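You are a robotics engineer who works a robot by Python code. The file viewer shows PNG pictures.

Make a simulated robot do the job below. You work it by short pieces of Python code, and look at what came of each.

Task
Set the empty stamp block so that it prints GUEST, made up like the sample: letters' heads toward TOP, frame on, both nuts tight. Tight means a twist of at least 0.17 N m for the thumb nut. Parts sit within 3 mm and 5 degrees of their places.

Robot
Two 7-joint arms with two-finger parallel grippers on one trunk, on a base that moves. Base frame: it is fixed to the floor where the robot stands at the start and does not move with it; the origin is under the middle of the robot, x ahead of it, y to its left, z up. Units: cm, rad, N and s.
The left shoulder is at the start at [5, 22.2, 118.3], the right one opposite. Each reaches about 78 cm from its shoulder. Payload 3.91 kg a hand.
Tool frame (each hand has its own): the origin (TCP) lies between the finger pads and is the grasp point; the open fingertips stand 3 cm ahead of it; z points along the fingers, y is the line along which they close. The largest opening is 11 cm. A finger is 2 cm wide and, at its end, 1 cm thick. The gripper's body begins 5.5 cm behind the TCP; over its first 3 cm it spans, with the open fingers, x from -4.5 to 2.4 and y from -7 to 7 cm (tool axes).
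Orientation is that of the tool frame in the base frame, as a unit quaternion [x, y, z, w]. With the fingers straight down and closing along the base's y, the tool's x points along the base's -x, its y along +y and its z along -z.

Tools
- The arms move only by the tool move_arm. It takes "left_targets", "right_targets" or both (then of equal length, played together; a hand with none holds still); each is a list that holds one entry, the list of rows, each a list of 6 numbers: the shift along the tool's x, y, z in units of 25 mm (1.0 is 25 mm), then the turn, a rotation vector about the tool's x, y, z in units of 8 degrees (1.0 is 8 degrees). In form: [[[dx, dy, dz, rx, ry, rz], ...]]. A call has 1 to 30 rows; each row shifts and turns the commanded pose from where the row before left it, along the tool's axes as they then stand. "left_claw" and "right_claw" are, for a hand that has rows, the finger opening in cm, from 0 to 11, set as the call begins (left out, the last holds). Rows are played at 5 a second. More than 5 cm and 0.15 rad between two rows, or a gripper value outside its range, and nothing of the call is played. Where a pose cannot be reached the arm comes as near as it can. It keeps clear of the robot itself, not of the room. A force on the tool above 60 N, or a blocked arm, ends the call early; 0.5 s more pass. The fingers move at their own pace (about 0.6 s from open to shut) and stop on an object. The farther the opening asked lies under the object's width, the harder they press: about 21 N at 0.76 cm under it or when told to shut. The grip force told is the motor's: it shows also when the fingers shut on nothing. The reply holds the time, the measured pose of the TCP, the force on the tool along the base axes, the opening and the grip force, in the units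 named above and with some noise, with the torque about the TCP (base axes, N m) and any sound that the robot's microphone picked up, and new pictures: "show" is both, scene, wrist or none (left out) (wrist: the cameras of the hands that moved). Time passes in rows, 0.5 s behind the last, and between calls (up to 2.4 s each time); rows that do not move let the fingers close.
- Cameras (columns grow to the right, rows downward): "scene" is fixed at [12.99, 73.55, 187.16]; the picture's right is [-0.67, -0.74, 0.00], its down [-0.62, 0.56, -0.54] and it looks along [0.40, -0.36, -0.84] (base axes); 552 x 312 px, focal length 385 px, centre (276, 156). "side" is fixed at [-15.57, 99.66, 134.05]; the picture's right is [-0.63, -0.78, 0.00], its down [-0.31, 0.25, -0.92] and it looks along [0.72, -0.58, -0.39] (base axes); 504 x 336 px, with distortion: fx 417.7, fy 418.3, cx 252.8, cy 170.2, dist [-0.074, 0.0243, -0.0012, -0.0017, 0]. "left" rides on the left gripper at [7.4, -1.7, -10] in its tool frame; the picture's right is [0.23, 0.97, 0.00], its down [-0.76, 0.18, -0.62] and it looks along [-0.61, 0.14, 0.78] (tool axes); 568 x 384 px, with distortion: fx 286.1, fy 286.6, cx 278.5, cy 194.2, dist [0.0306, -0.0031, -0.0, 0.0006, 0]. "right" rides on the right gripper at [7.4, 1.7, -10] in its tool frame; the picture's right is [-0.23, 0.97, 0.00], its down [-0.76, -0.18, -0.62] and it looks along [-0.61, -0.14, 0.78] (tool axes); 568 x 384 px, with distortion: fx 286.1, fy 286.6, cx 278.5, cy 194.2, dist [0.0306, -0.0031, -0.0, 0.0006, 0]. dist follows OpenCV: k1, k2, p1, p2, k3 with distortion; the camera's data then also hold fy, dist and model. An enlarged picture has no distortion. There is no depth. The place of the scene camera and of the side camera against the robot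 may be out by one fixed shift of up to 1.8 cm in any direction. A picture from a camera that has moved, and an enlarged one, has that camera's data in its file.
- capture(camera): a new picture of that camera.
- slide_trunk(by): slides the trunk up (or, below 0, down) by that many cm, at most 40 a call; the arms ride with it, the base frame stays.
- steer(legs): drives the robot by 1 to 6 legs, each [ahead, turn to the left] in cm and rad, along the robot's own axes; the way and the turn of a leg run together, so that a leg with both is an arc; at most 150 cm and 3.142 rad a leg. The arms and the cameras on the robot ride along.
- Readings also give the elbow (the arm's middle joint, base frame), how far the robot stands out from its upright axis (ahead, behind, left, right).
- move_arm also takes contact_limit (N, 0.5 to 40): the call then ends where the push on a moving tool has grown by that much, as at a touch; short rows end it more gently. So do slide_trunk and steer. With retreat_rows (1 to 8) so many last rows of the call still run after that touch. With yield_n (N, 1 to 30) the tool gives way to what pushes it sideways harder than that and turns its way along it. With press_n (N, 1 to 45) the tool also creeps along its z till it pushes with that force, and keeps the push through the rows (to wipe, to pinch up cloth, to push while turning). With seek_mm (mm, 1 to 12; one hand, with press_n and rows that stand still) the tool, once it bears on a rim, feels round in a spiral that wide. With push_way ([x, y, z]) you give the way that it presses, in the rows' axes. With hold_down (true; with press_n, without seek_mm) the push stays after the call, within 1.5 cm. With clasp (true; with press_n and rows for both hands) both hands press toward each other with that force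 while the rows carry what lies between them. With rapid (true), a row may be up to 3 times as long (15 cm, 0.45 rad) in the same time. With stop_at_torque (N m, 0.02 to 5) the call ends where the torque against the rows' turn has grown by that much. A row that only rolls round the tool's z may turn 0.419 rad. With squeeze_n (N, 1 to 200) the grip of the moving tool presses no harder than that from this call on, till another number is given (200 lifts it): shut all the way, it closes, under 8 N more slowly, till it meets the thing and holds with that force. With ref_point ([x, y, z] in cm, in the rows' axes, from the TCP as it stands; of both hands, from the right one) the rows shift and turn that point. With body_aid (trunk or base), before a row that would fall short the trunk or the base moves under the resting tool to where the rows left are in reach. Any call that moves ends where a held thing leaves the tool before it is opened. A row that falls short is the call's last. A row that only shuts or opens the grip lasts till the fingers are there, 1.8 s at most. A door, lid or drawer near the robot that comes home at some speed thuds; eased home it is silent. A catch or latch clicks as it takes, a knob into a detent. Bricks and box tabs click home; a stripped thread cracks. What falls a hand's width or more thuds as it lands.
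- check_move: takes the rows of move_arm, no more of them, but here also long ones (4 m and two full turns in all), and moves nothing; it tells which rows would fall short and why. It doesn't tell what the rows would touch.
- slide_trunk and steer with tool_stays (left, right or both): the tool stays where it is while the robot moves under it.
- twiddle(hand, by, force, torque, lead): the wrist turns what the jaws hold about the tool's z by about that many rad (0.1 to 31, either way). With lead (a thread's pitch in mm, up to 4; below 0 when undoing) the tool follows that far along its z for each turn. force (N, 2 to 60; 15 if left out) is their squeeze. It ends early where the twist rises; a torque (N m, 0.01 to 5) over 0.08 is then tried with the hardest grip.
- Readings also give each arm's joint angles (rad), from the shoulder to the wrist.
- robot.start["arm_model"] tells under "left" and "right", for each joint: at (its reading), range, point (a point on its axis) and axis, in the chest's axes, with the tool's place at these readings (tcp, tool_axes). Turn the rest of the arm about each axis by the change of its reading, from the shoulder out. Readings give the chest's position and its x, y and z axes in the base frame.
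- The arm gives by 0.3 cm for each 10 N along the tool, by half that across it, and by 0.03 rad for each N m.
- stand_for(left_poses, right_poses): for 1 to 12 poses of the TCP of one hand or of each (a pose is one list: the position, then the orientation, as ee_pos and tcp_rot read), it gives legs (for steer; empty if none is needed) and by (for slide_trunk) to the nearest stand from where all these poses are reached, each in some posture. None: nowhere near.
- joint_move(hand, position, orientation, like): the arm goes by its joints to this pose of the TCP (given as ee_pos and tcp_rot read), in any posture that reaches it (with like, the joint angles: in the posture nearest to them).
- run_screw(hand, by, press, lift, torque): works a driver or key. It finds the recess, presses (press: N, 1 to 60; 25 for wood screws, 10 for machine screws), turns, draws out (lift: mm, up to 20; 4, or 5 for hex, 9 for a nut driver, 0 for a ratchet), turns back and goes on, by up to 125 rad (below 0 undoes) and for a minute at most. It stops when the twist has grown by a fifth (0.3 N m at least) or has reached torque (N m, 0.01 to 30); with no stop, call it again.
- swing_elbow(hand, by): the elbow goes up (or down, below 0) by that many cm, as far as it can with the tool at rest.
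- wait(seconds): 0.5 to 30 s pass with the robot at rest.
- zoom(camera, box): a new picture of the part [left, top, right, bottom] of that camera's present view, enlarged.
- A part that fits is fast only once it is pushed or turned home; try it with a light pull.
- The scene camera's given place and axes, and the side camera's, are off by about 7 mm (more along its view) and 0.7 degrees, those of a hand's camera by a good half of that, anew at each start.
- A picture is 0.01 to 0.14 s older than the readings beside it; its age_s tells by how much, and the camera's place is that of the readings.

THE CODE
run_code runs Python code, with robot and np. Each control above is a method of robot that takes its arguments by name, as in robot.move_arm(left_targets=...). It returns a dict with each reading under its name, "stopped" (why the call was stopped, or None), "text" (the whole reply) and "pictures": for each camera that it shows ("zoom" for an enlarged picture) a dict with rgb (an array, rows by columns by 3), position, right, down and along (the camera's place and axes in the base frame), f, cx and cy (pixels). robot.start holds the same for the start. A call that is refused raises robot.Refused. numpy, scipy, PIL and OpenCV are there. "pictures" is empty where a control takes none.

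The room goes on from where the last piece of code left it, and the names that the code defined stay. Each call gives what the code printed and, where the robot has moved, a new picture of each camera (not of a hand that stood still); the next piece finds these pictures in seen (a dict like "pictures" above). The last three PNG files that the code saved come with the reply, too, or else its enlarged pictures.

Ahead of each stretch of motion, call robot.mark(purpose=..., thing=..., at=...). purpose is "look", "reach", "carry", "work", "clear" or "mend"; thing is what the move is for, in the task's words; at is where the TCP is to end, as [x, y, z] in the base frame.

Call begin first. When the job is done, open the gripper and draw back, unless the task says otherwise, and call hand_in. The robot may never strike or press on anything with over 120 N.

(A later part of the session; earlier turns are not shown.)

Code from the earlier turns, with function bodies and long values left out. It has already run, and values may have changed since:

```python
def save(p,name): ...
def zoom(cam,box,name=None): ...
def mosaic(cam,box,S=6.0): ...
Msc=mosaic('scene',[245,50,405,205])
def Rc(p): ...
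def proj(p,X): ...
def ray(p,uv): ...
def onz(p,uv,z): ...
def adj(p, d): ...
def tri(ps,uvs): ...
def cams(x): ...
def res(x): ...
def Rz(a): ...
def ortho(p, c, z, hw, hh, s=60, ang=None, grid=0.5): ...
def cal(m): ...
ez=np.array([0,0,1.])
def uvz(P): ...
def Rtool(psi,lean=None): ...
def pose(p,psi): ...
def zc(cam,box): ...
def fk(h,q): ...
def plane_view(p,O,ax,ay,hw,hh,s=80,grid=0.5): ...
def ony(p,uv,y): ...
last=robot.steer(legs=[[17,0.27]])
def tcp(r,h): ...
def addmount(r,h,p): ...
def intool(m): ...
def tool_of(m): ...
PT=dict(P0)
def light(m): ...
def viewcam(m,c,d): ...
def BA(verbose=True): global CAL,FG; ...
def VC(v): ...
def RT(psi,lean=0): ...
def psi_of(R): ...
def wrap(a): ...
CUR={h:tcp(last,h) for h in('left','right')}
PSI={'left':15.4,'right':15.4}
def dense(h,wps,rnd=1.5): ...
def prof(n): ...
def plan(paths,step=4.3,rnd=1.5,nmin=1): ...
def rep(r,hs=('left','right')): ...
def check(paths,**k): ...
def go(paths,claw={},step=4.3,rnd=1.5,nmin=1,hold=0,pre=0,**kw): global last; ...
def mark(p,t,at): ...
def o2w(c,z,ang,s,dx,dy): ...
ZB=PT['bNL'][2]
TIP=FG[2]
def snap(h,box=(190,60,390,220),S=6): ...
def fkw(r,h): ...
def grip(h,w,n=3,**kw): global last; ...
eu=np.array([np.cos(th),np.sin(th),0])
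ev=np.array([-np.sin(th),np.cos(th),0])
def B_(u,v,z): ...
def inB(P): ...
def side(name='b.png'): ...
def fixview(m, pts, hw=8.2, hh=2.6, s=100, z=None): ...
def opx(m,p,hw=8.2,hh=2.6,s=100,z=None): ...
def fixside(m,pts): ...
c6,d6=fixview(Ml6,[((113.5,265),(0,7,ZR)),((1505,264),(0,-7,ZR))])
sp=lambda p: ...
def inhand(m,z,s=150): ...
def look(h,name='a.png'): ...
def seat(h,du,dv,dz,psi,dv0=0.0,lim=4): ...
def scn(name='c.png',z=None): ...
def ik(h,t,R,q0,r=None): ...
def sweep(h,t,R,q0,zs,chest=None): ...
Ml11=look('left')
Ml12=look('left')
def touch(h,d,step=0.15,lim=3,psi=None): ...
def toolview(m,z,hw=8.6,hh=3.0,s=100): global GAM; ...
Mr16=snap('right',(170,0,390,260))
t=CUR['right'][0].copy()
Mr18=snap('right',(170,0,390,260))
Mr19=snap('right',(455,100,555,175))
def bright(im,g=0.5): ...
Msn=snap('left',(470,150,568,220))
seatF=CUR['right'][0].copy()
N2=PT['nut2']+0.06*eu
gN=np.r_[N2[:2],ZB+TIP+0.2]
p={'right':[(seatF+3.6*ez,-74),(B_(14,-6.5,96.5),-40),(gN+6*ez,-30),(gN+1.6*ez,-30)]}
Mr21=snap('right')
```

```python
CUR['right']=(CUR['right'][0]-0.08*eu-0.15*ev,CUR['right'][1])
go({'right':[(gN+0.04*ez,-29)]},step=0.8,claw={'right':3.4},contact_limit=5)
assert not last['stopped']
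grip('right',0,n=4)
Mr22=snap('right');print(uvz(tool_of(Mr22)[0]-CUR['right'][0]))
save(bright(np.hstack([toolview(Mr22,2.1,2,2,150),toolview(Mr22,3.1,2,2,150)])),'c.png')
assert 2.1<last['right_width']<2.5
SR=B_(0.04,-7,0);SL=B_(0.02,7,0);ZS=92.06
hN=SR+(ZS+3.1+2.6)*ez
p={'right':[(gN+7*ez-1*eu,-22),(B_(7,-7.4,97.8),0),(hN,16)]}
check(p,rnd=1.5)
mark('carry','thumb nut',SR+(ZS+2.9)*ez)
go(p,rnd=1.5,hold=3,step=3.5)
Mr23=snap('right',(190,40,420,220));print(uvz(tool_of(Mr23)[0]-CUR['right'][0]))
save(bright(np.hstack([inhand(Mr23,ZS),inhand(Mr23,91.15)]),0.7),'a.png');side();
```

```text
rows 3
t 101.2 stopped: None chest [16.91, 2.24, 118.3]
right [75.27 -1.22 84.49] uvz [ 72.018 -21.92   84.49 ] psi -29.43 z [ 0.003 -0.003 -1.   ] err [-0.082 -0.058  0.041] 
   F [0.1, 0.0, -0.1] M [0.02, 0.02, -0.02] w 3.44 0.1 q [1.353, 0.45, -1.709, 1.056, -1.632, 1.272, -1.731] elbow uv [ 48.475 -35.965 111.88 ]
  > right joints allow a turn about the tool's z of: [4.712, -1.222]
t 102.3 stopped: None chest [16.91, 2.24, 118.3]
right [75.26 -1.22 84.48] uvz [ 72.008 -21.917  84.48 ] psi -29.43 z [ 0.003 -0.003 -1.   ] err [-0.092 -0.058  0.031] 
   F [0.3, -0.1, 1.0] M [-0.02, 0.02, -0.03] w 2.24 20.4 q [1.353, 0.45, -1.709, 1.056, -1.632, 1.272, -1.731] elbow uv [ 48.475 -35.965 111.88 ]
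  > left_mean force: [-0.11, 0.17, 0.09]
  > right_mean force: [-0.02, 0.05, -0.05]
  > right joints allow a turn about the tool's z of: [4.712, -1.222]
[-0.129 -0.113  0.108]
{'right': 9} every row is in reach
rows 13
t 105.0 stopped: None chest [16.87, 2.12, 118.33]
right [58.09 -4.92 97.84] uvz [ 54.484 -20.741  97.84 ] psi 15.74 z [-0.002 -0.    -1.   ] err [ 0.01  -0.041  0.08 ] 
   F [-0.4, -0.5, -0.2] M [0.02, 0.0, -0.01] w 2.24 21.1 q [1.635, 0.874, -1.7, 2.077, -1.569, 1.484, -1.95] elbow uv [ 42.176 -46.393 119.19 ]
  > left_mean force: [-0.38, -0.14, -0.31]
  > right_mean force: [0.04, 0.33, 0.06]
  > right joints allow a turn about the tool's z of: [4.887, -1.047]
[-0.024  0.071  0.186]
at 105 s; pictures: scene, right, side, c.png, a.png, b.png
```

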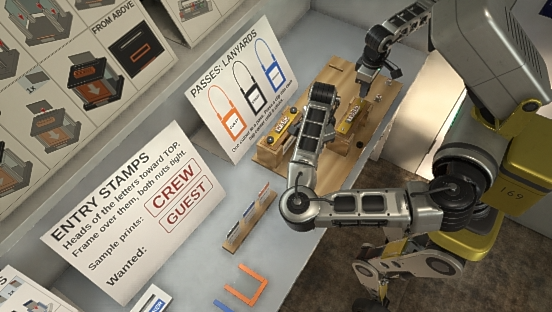

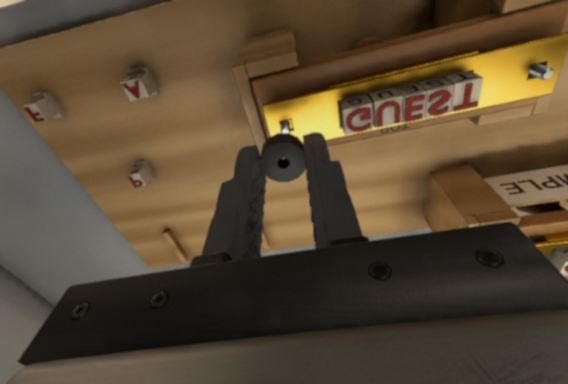

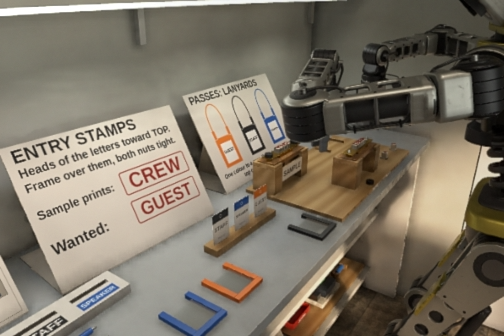

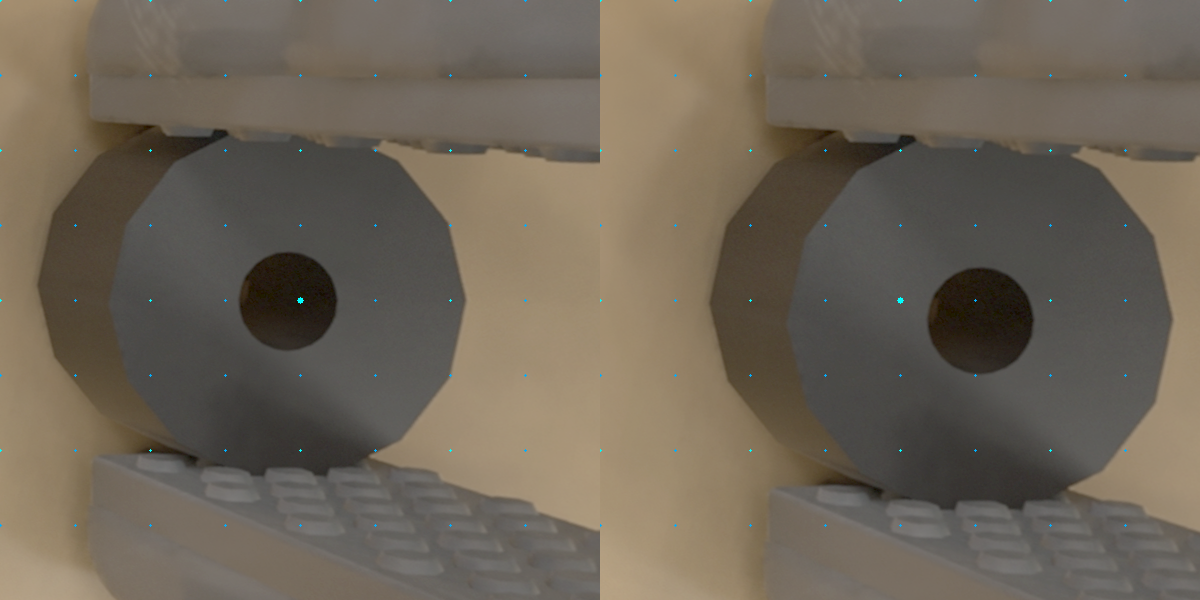

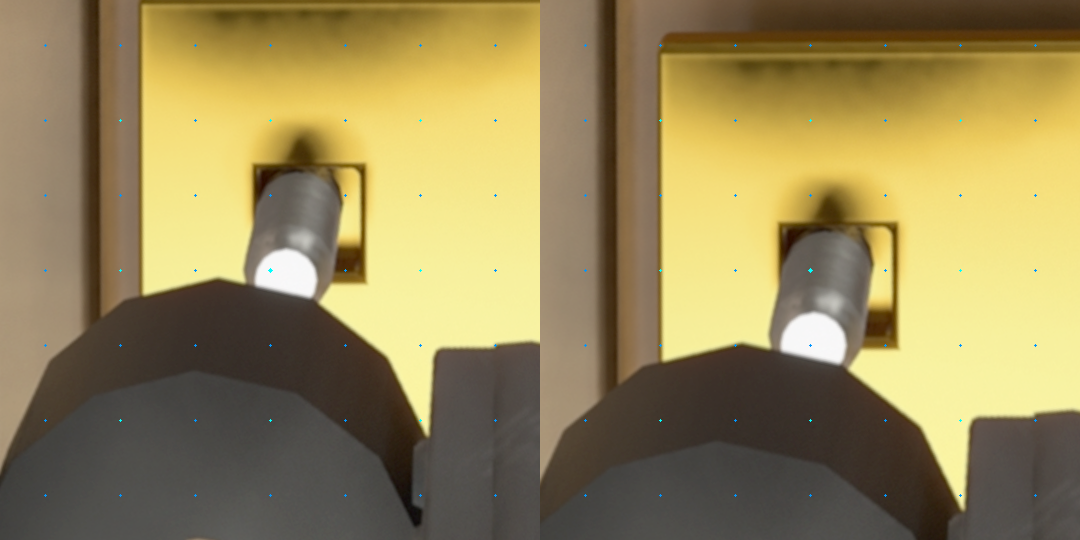

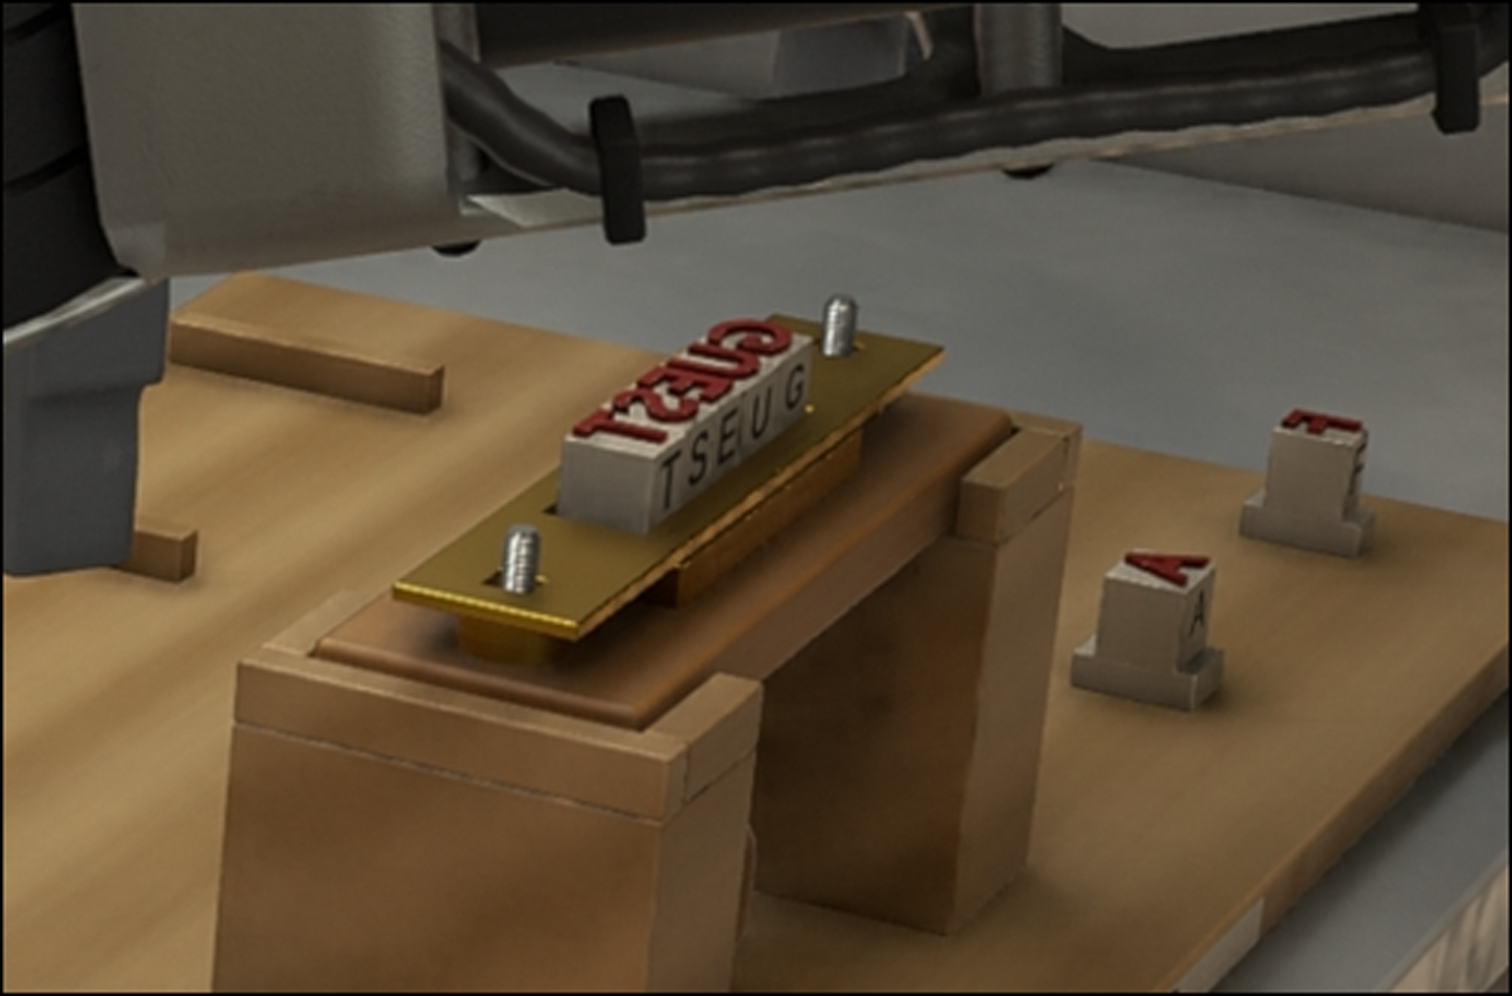

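```python
go({'right':[(CUR['right'][0]+0.11*ev+0.02*eu-2.3*ez,16)]},step=0.9,hold=3,contact_limit=4)
Mr24=snap('right',(190,40,420,220));print(uvz(tool_of(Mr24)[0]-CUR['right'][0]))
save(bright(np.hstack([ortho(cal(m),tool_of(m)[0],91.15,4.5,3,s=100) for m in(Mr23,Mr24)]),0.7),'a.png');side();scn(z=92.06);
```

```text
rows 7
t 106.8 stopped: None chest [16.87, 2.12, 118.33]
right [58.05 -4.67 95.49] uvz [ 54.514 -20.49   95.49 ] psi 15.74 z [-0.002 -0.    -1.   ] err [-0.019  0.098  0.03 ] 
   F [0.8, -0.5, -1.0] M [-0.02, -0.01, 0.04] w 2.24 20.7 q [1.588, 0.866, -1.724, 2.068, -1.625, 1.443, -1.943] elbow uv [ 42.044 -46.636 118.24 ]
  > left_mean force: [0.0, 0.02, -0.15]
  > right_mean force: [0.17, -0.31, -0.16]
  > right joints allow a turn about the tool's z of: [4.887, -1.047]
[-0.018  0.074  0.168]
at 107 s; pictures: scene, right, side, a.png, b.png, c.png
```

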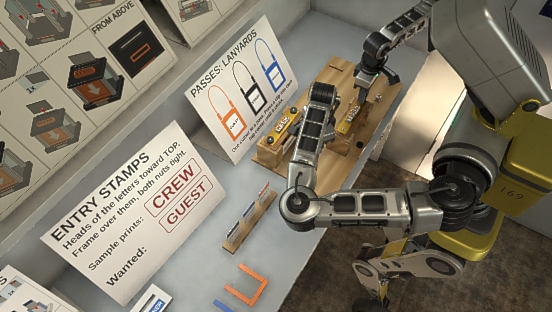

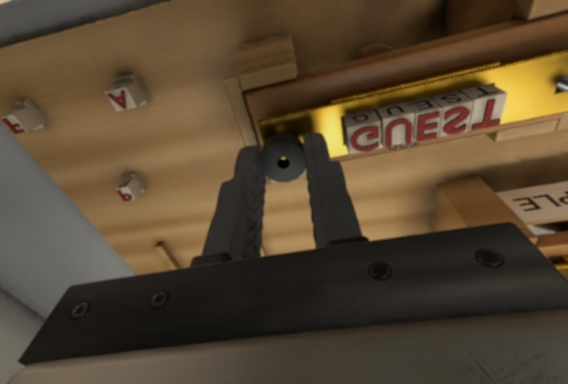

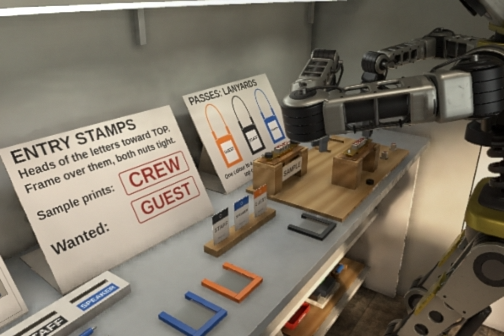

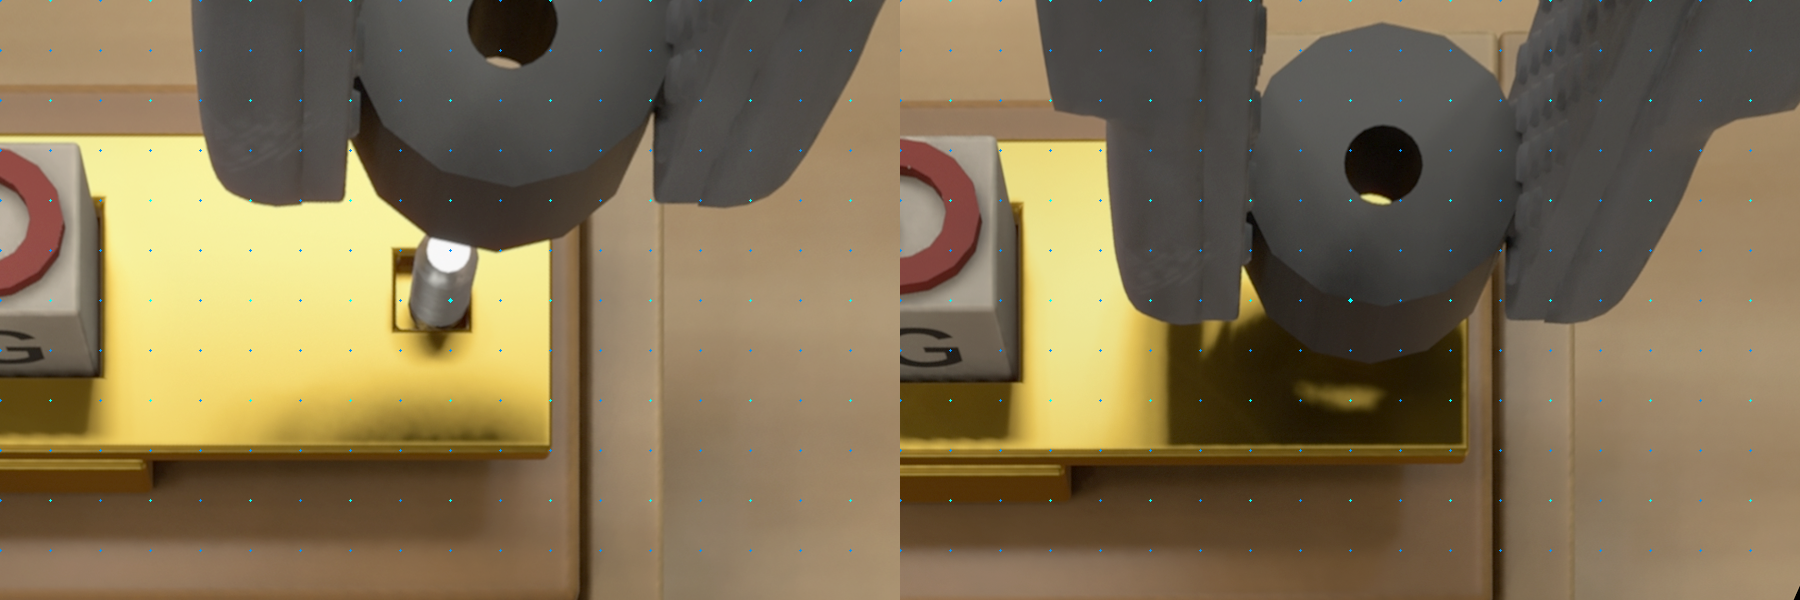

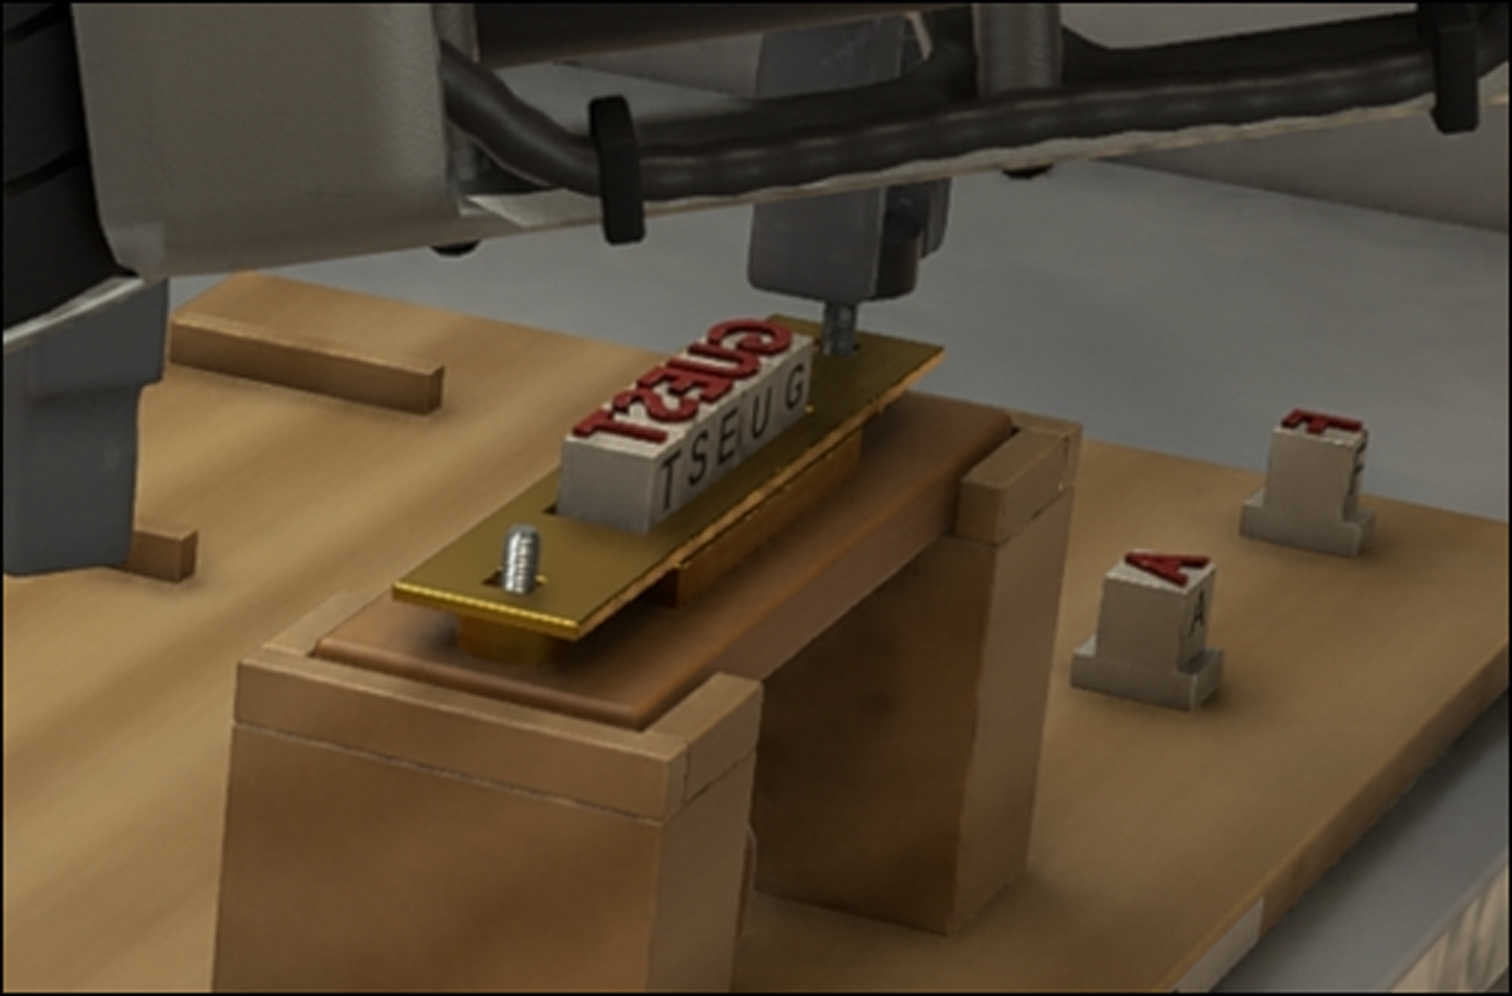

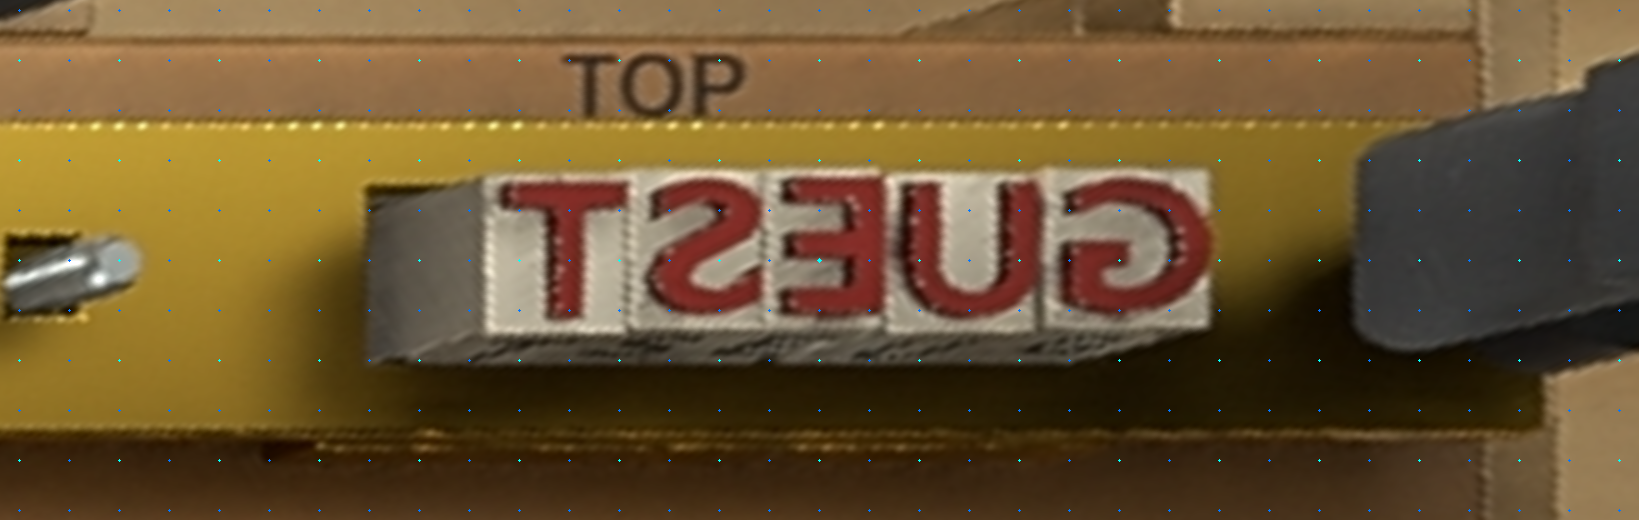

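```python
t=CUR['right'][0].copy()
go({'right':[(t+0.04*eu-0.04*ev-0.15*ez,16),(t+0.04*eu-0.04*ev-0.7*ez,16)]},step=0.13,rnd=0.03,hold=2,contact_limit=6)
def nutview(h):
    m=snap(h,(200,70,380,220));print('cam z',tool_of(m)[0][2],inB(tool_of(m)[0]))
    save(bright(toolview(m,2.24,3.5,3,130),0.6),'a.png');return m
nutview('right');side();
```

```text
rows 10
t 109.0 stopped: None chest [16.87, 2.12, 118.33]
right [58.02 -4.68 94.65] uvz [ 54.482 -20.491  94.65 ] psi 15.74 z [-0.004 -0.001 -1.   ] err [-0.099  0.115 -0.11 ] 
   F [0.5, -0.6, -0.1] M [0.01, 0.0, -0.01] w 2.23 21.4 q [1.571, 0.862, -1.733, 2.061, -1.644, 1.429, -1.944] elbow uv [ 42.493 -46.556 117.85 ]
  > left_mean force: [0.1, 0.38, 0.11]
  > right_mean force: [-0.17, 0.2, -0.61]
  > right joints allow a turn about the tool's z of: [4.887, -1.047]
cam z 94.82052489138958 [ 0.077 -6.872 94.821]
at 109 s; pictures: scene, right, side, a.png, b.png
```

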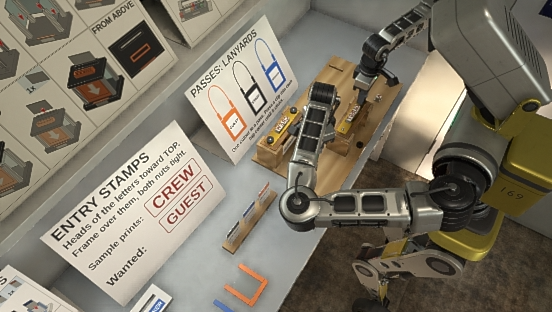

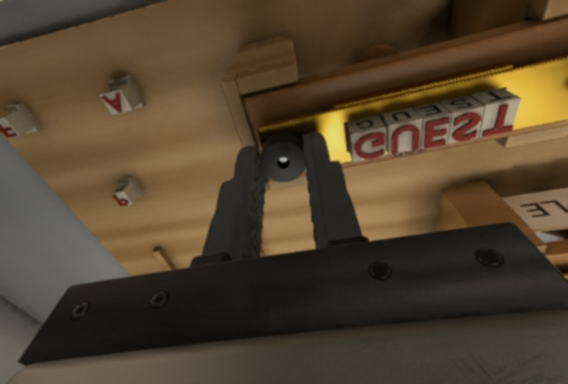

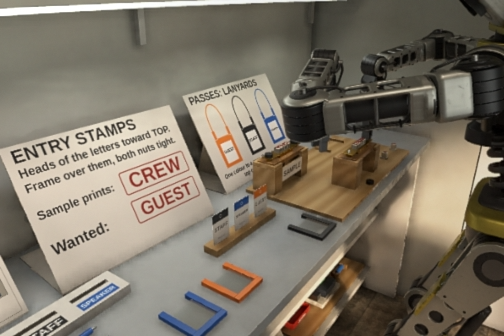

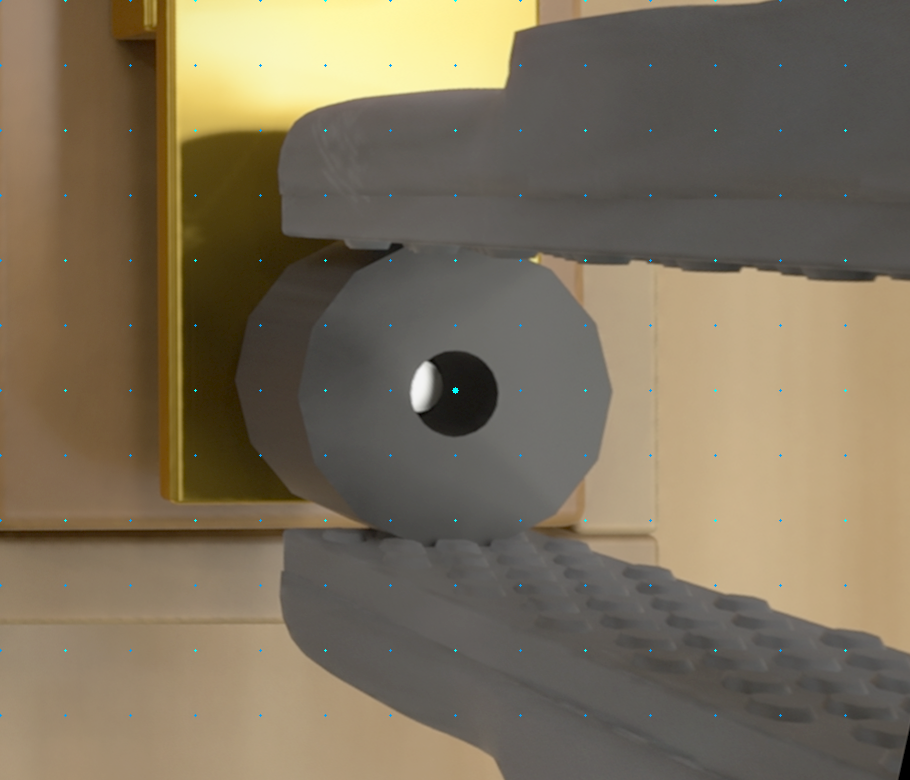

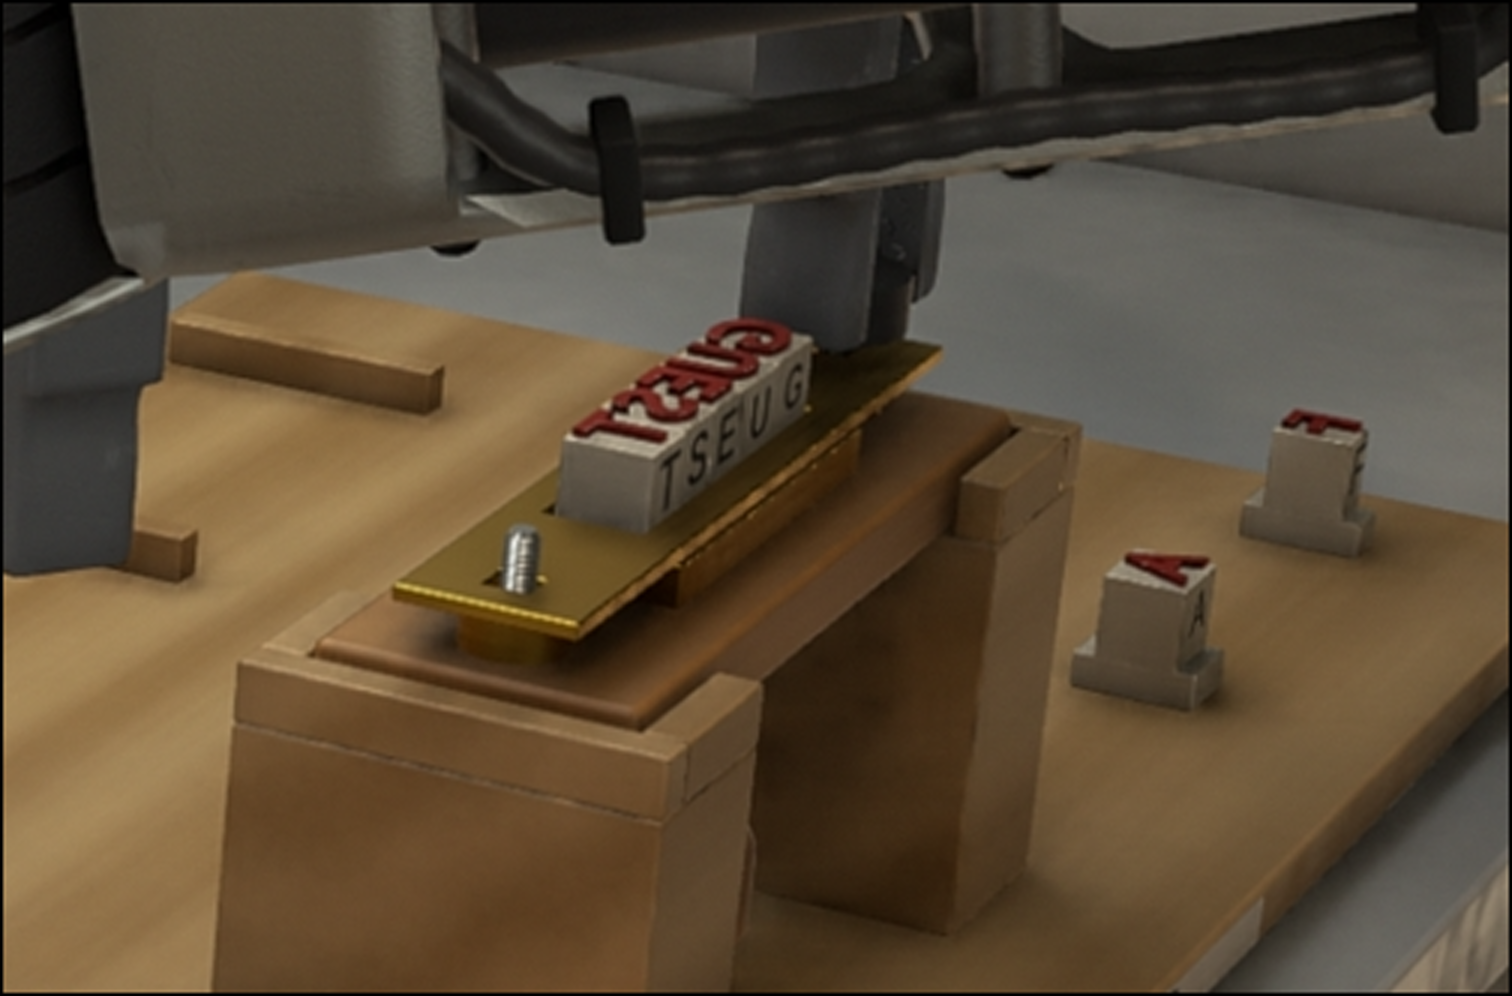

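```python
touch('right',-0.3*ez,step=0.08,lim=4)
nutview('right');side();
```

```text
rows 7
t 110.7 stopped: stopped in row 6 (right hand): the force on the tool changed by as much as was asked; the commanded pose now lies on the row's line, as far along as the tool got chest [16.87, 2.12, 118.33]
right [58.02 -4.68 94.65] uvz [ 54.482 -20.491  94.65 ] psi 15.74 z [-0.002 -0.    -1.   ] err [0. 0. 0.] 
   F [-0.3, 0.4, -0.3] M [0.0, -0.02, 0.02] w 2.23 21.4 q [1.569, 0.862, -1.733, 2.061, -1.646, 1.429, -1.944] elbow uv [ 42.327 -46.446 118.02 ]
  > right joints allow a turn about the tool's z of: [4.887, -1.047]
  > stopped in row 6 (right hand): the force on the tool changed by as much as was asked; the commanded pose now lies on the row's line, as far along as the tool got
went [0. 0. 0.]
cam z 94.81677327885332 [ 0.066 -6.867 94.817]
at 111 s; pictures: scene, side, a.png, b.png
```

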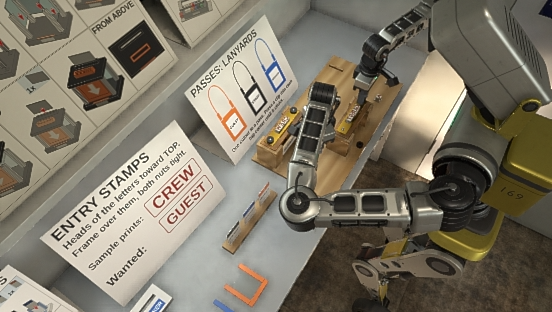

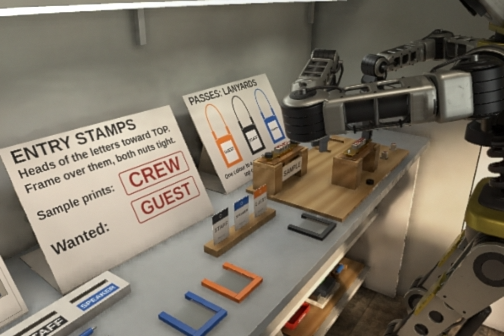

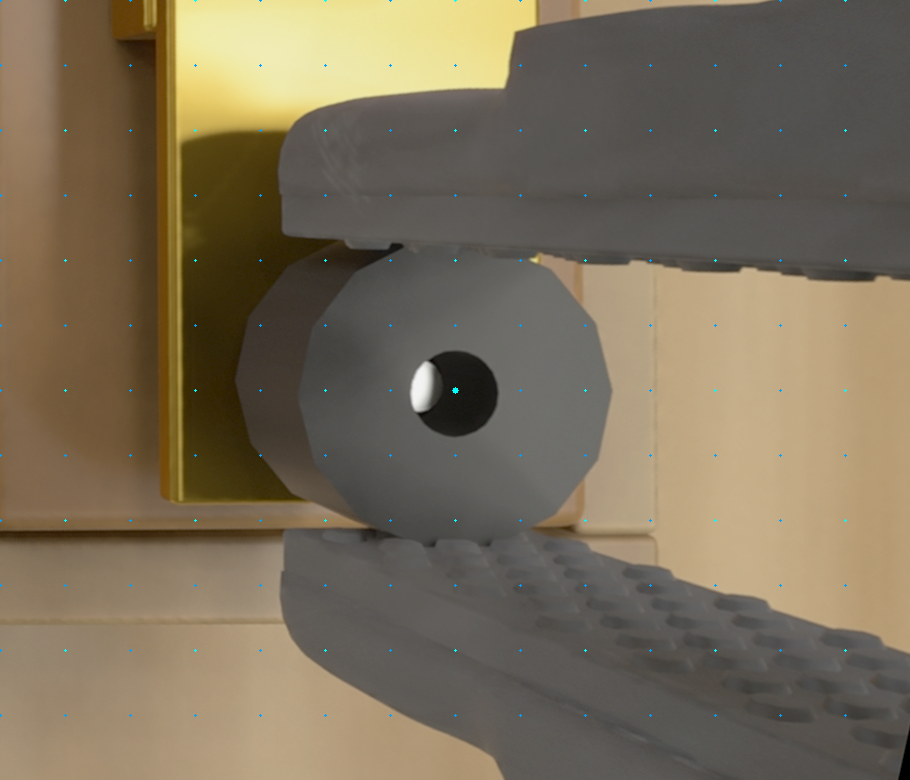

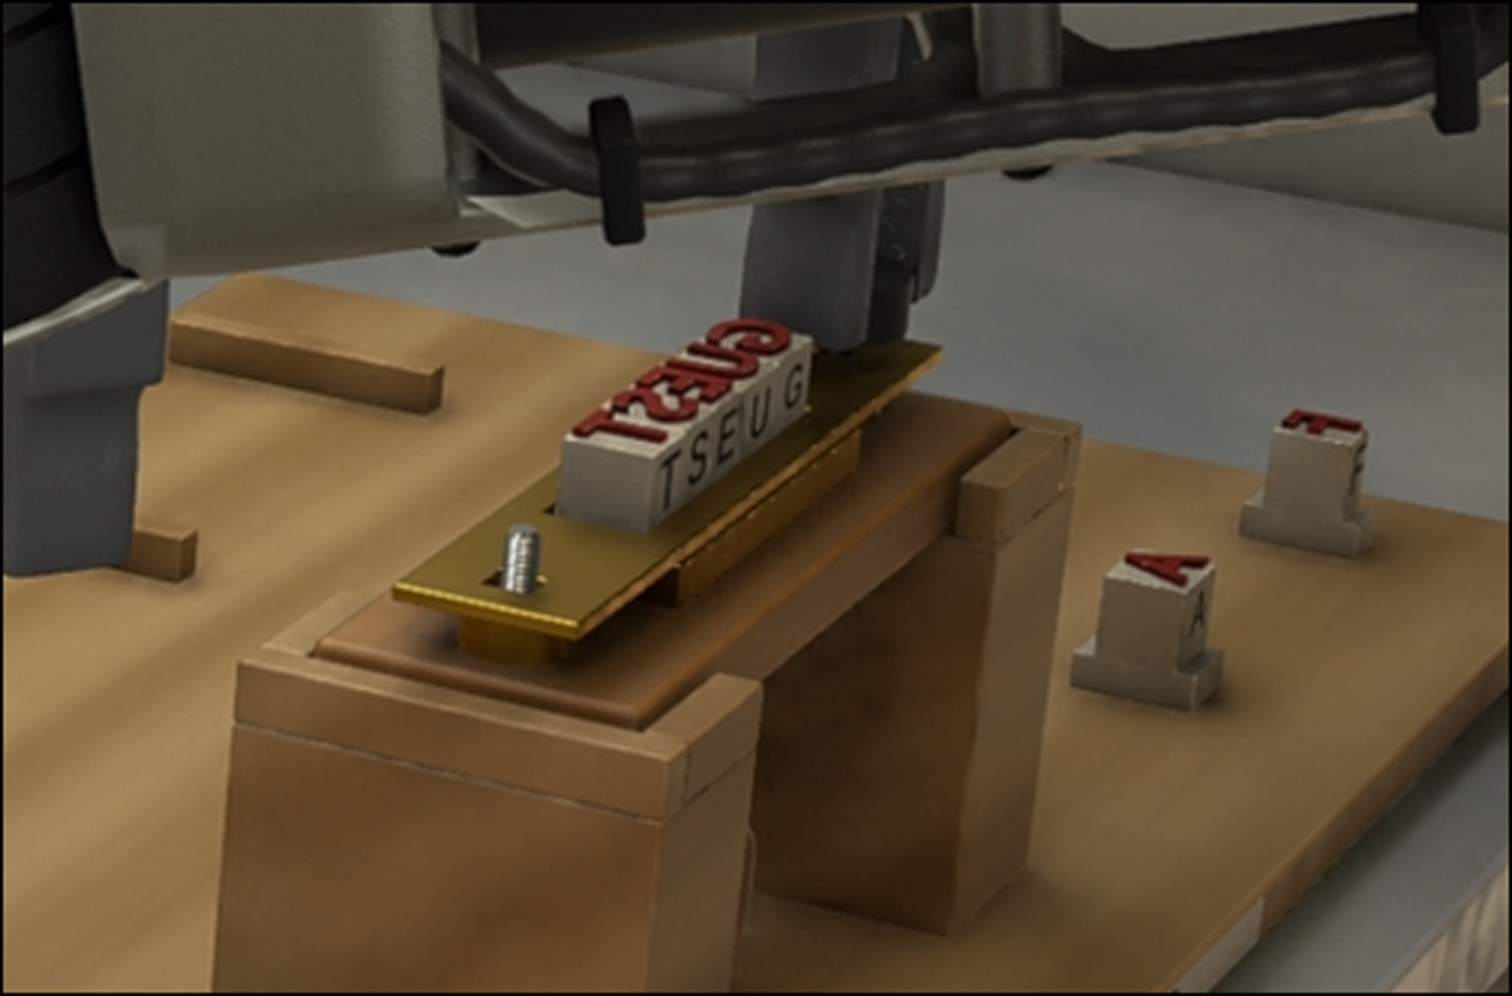

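```python
mark('work','thumb nut',SR+(91.15+3.22)*ez)
def roll(h,ang,per=0.35,**kw):
    global last
    n=int(np.ceil(abs(ang)/per))
    last=robot.move_arm(**{h+'_targets':[[[0,0,0,0,0,float(ang/n/np.radians(8))]]*n+[[0.]*6]]},**kw)
    PSI[h]-=np.degrees(ang);t,R=tcp(last,h);PSI[h]+=wrap(psi_of(R)-PSI[h]);CUR[h]=(np.r_[CUR[h][0][:2],t[2]],RT(PSI[h]));rep(last,[h])
roll('right',2.1,press_n=3,stop_at_torque=0.15)
nutview('right');side();
```

```text
t 112.6 stopped: None chest [16.86, 2.12, 118.33]
right [58.05 -4.78 94.5 ] uvz [ 54.484 -20.596  94.5  ] psi -104.79 z [-0.002 -0.004 -1.   ] err [-0.069  0.015  0.   ] 
   F [-0.7, -1.0, 1.0] M [-0.09, 0.06, 0.04] w 2.16 21.2 q [1.475, 0.871, -1.623, 2.065, -1.682, 1.492, 0.155] elbow uv [ 41.944 -46.222 116.26 ]
  > right joints allow a turn about the tool's z of: [2.793, -3.142]
cam z 94.75792561798154 [ 0.09  -6.973 94.758]
at 113 s; pictures: scene, right, side, a.png, b.png
```

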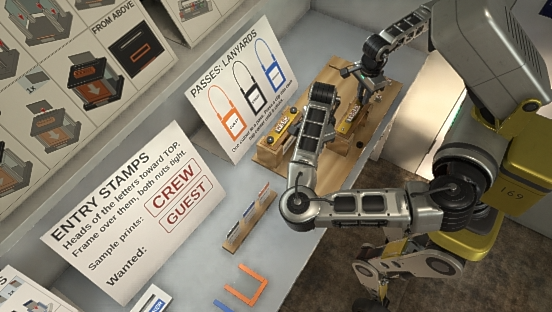

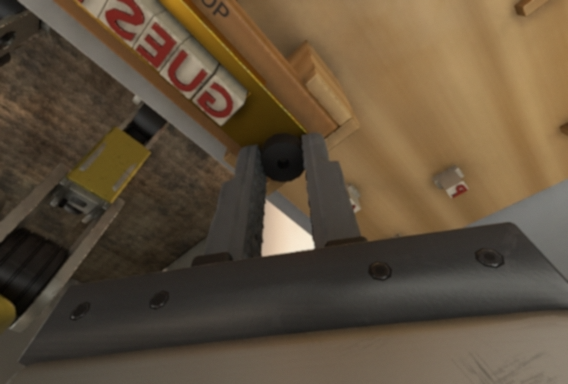

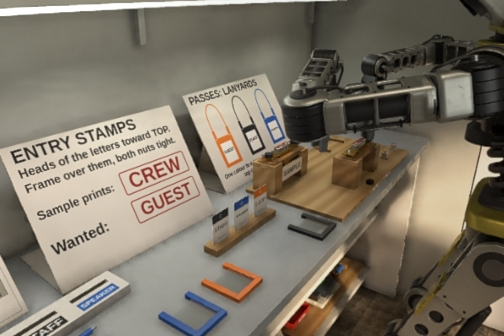

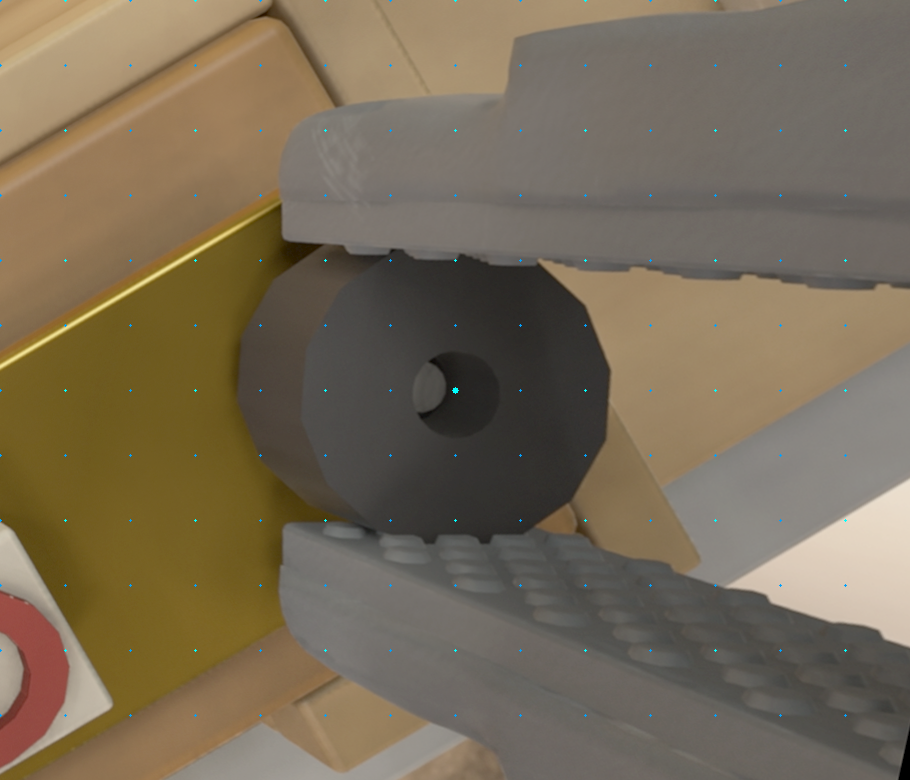

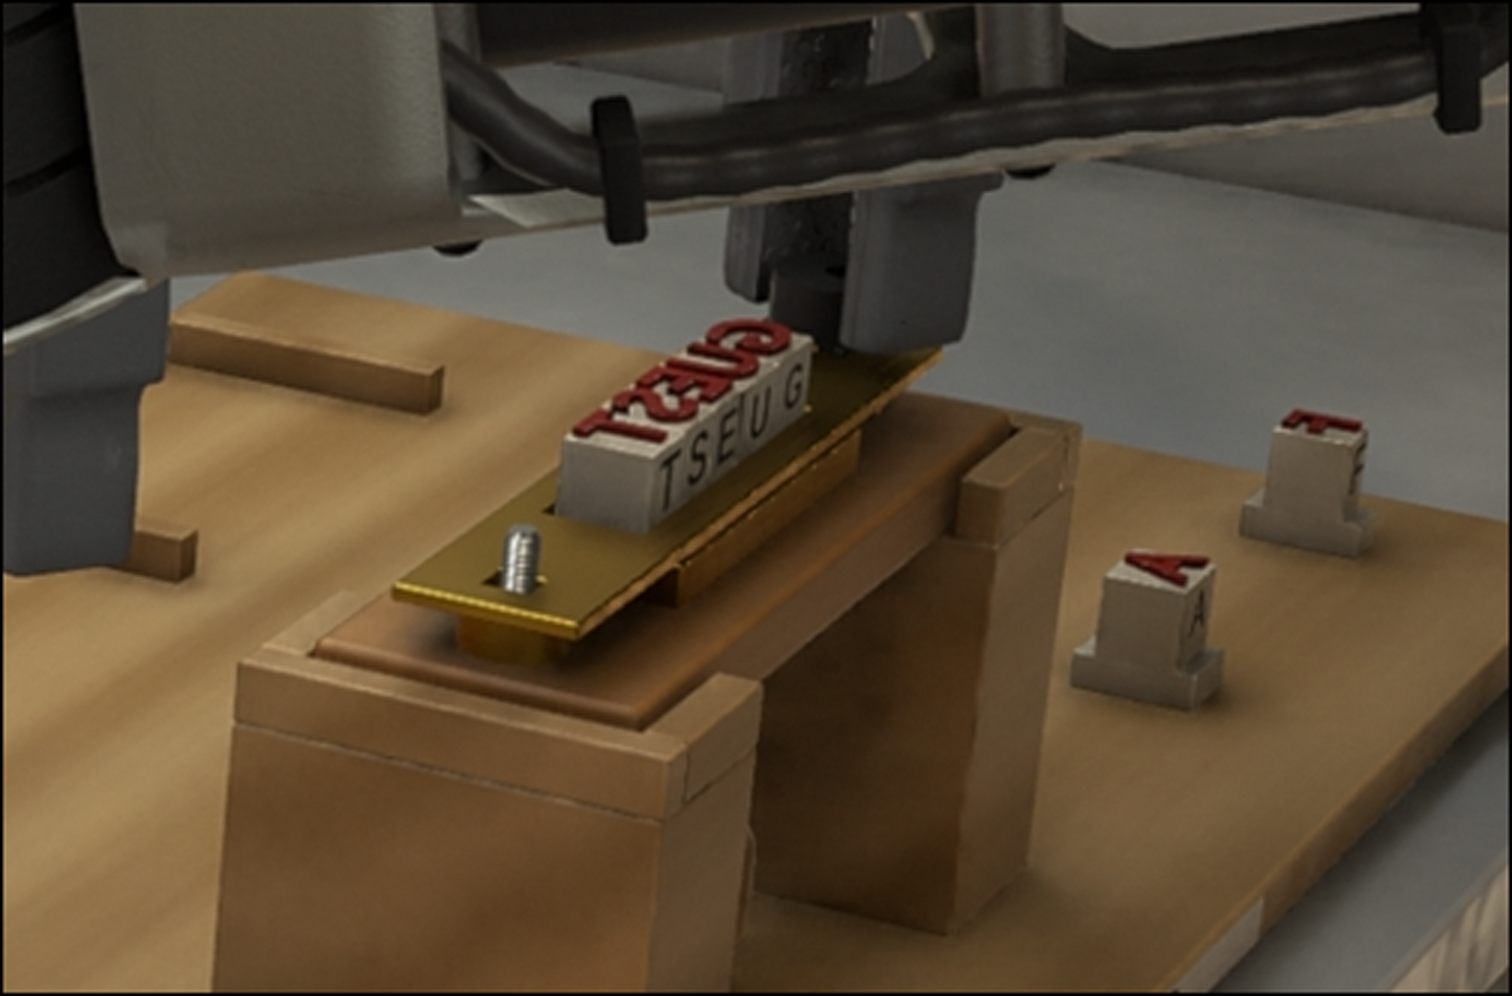

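```python
last=robot.twiddle(hand='right',by=28,force=15,torque=0.26,lead=1.0)
rep(last,['right']);print({k:v for k,v in last.items() if k not in robot.start})
nutview('right');side();
```

```text
t 173.5 stopped: it turns too hard, or the strokes slip, at about 0.24 N m chest [16.87, 2.12, 118.33]
right [58.04 -4.87 94.26] uvz [ 54.449 -20.679  94.26 ] psi -116.81 z [ 0.001 -0.006 -1.   ] err [-0.079 -0.075 -0.24 ] 
   F [0.1, 0.7, -0.4] M [-0.02, 0.0, 0.01] w 3.42 0.0 q [1.066, 0.82, -1.159, 2.063, -1.859, 1.756, 0.314] elbow uv [ 40.661 -45.511 108.63 ]
  > left_mean force: [0.38, -0.09, -0.23]
  > right_mean force: [0.0, -0.02, 0.02]
  > fingers rolled: 23.126
  > strokes: 11
{'left_mean force': [0.38, -0.09, -0.23], 'right_mean force': [0.0, -0.02, 0.02], 'fingers rolled': 23.126, 'strokes': 11}
cam z 94.26671435835839 [ 0.049 -6.998 94.267]
at 174 s; pictures: scene, right, side, a.png, b.png
```

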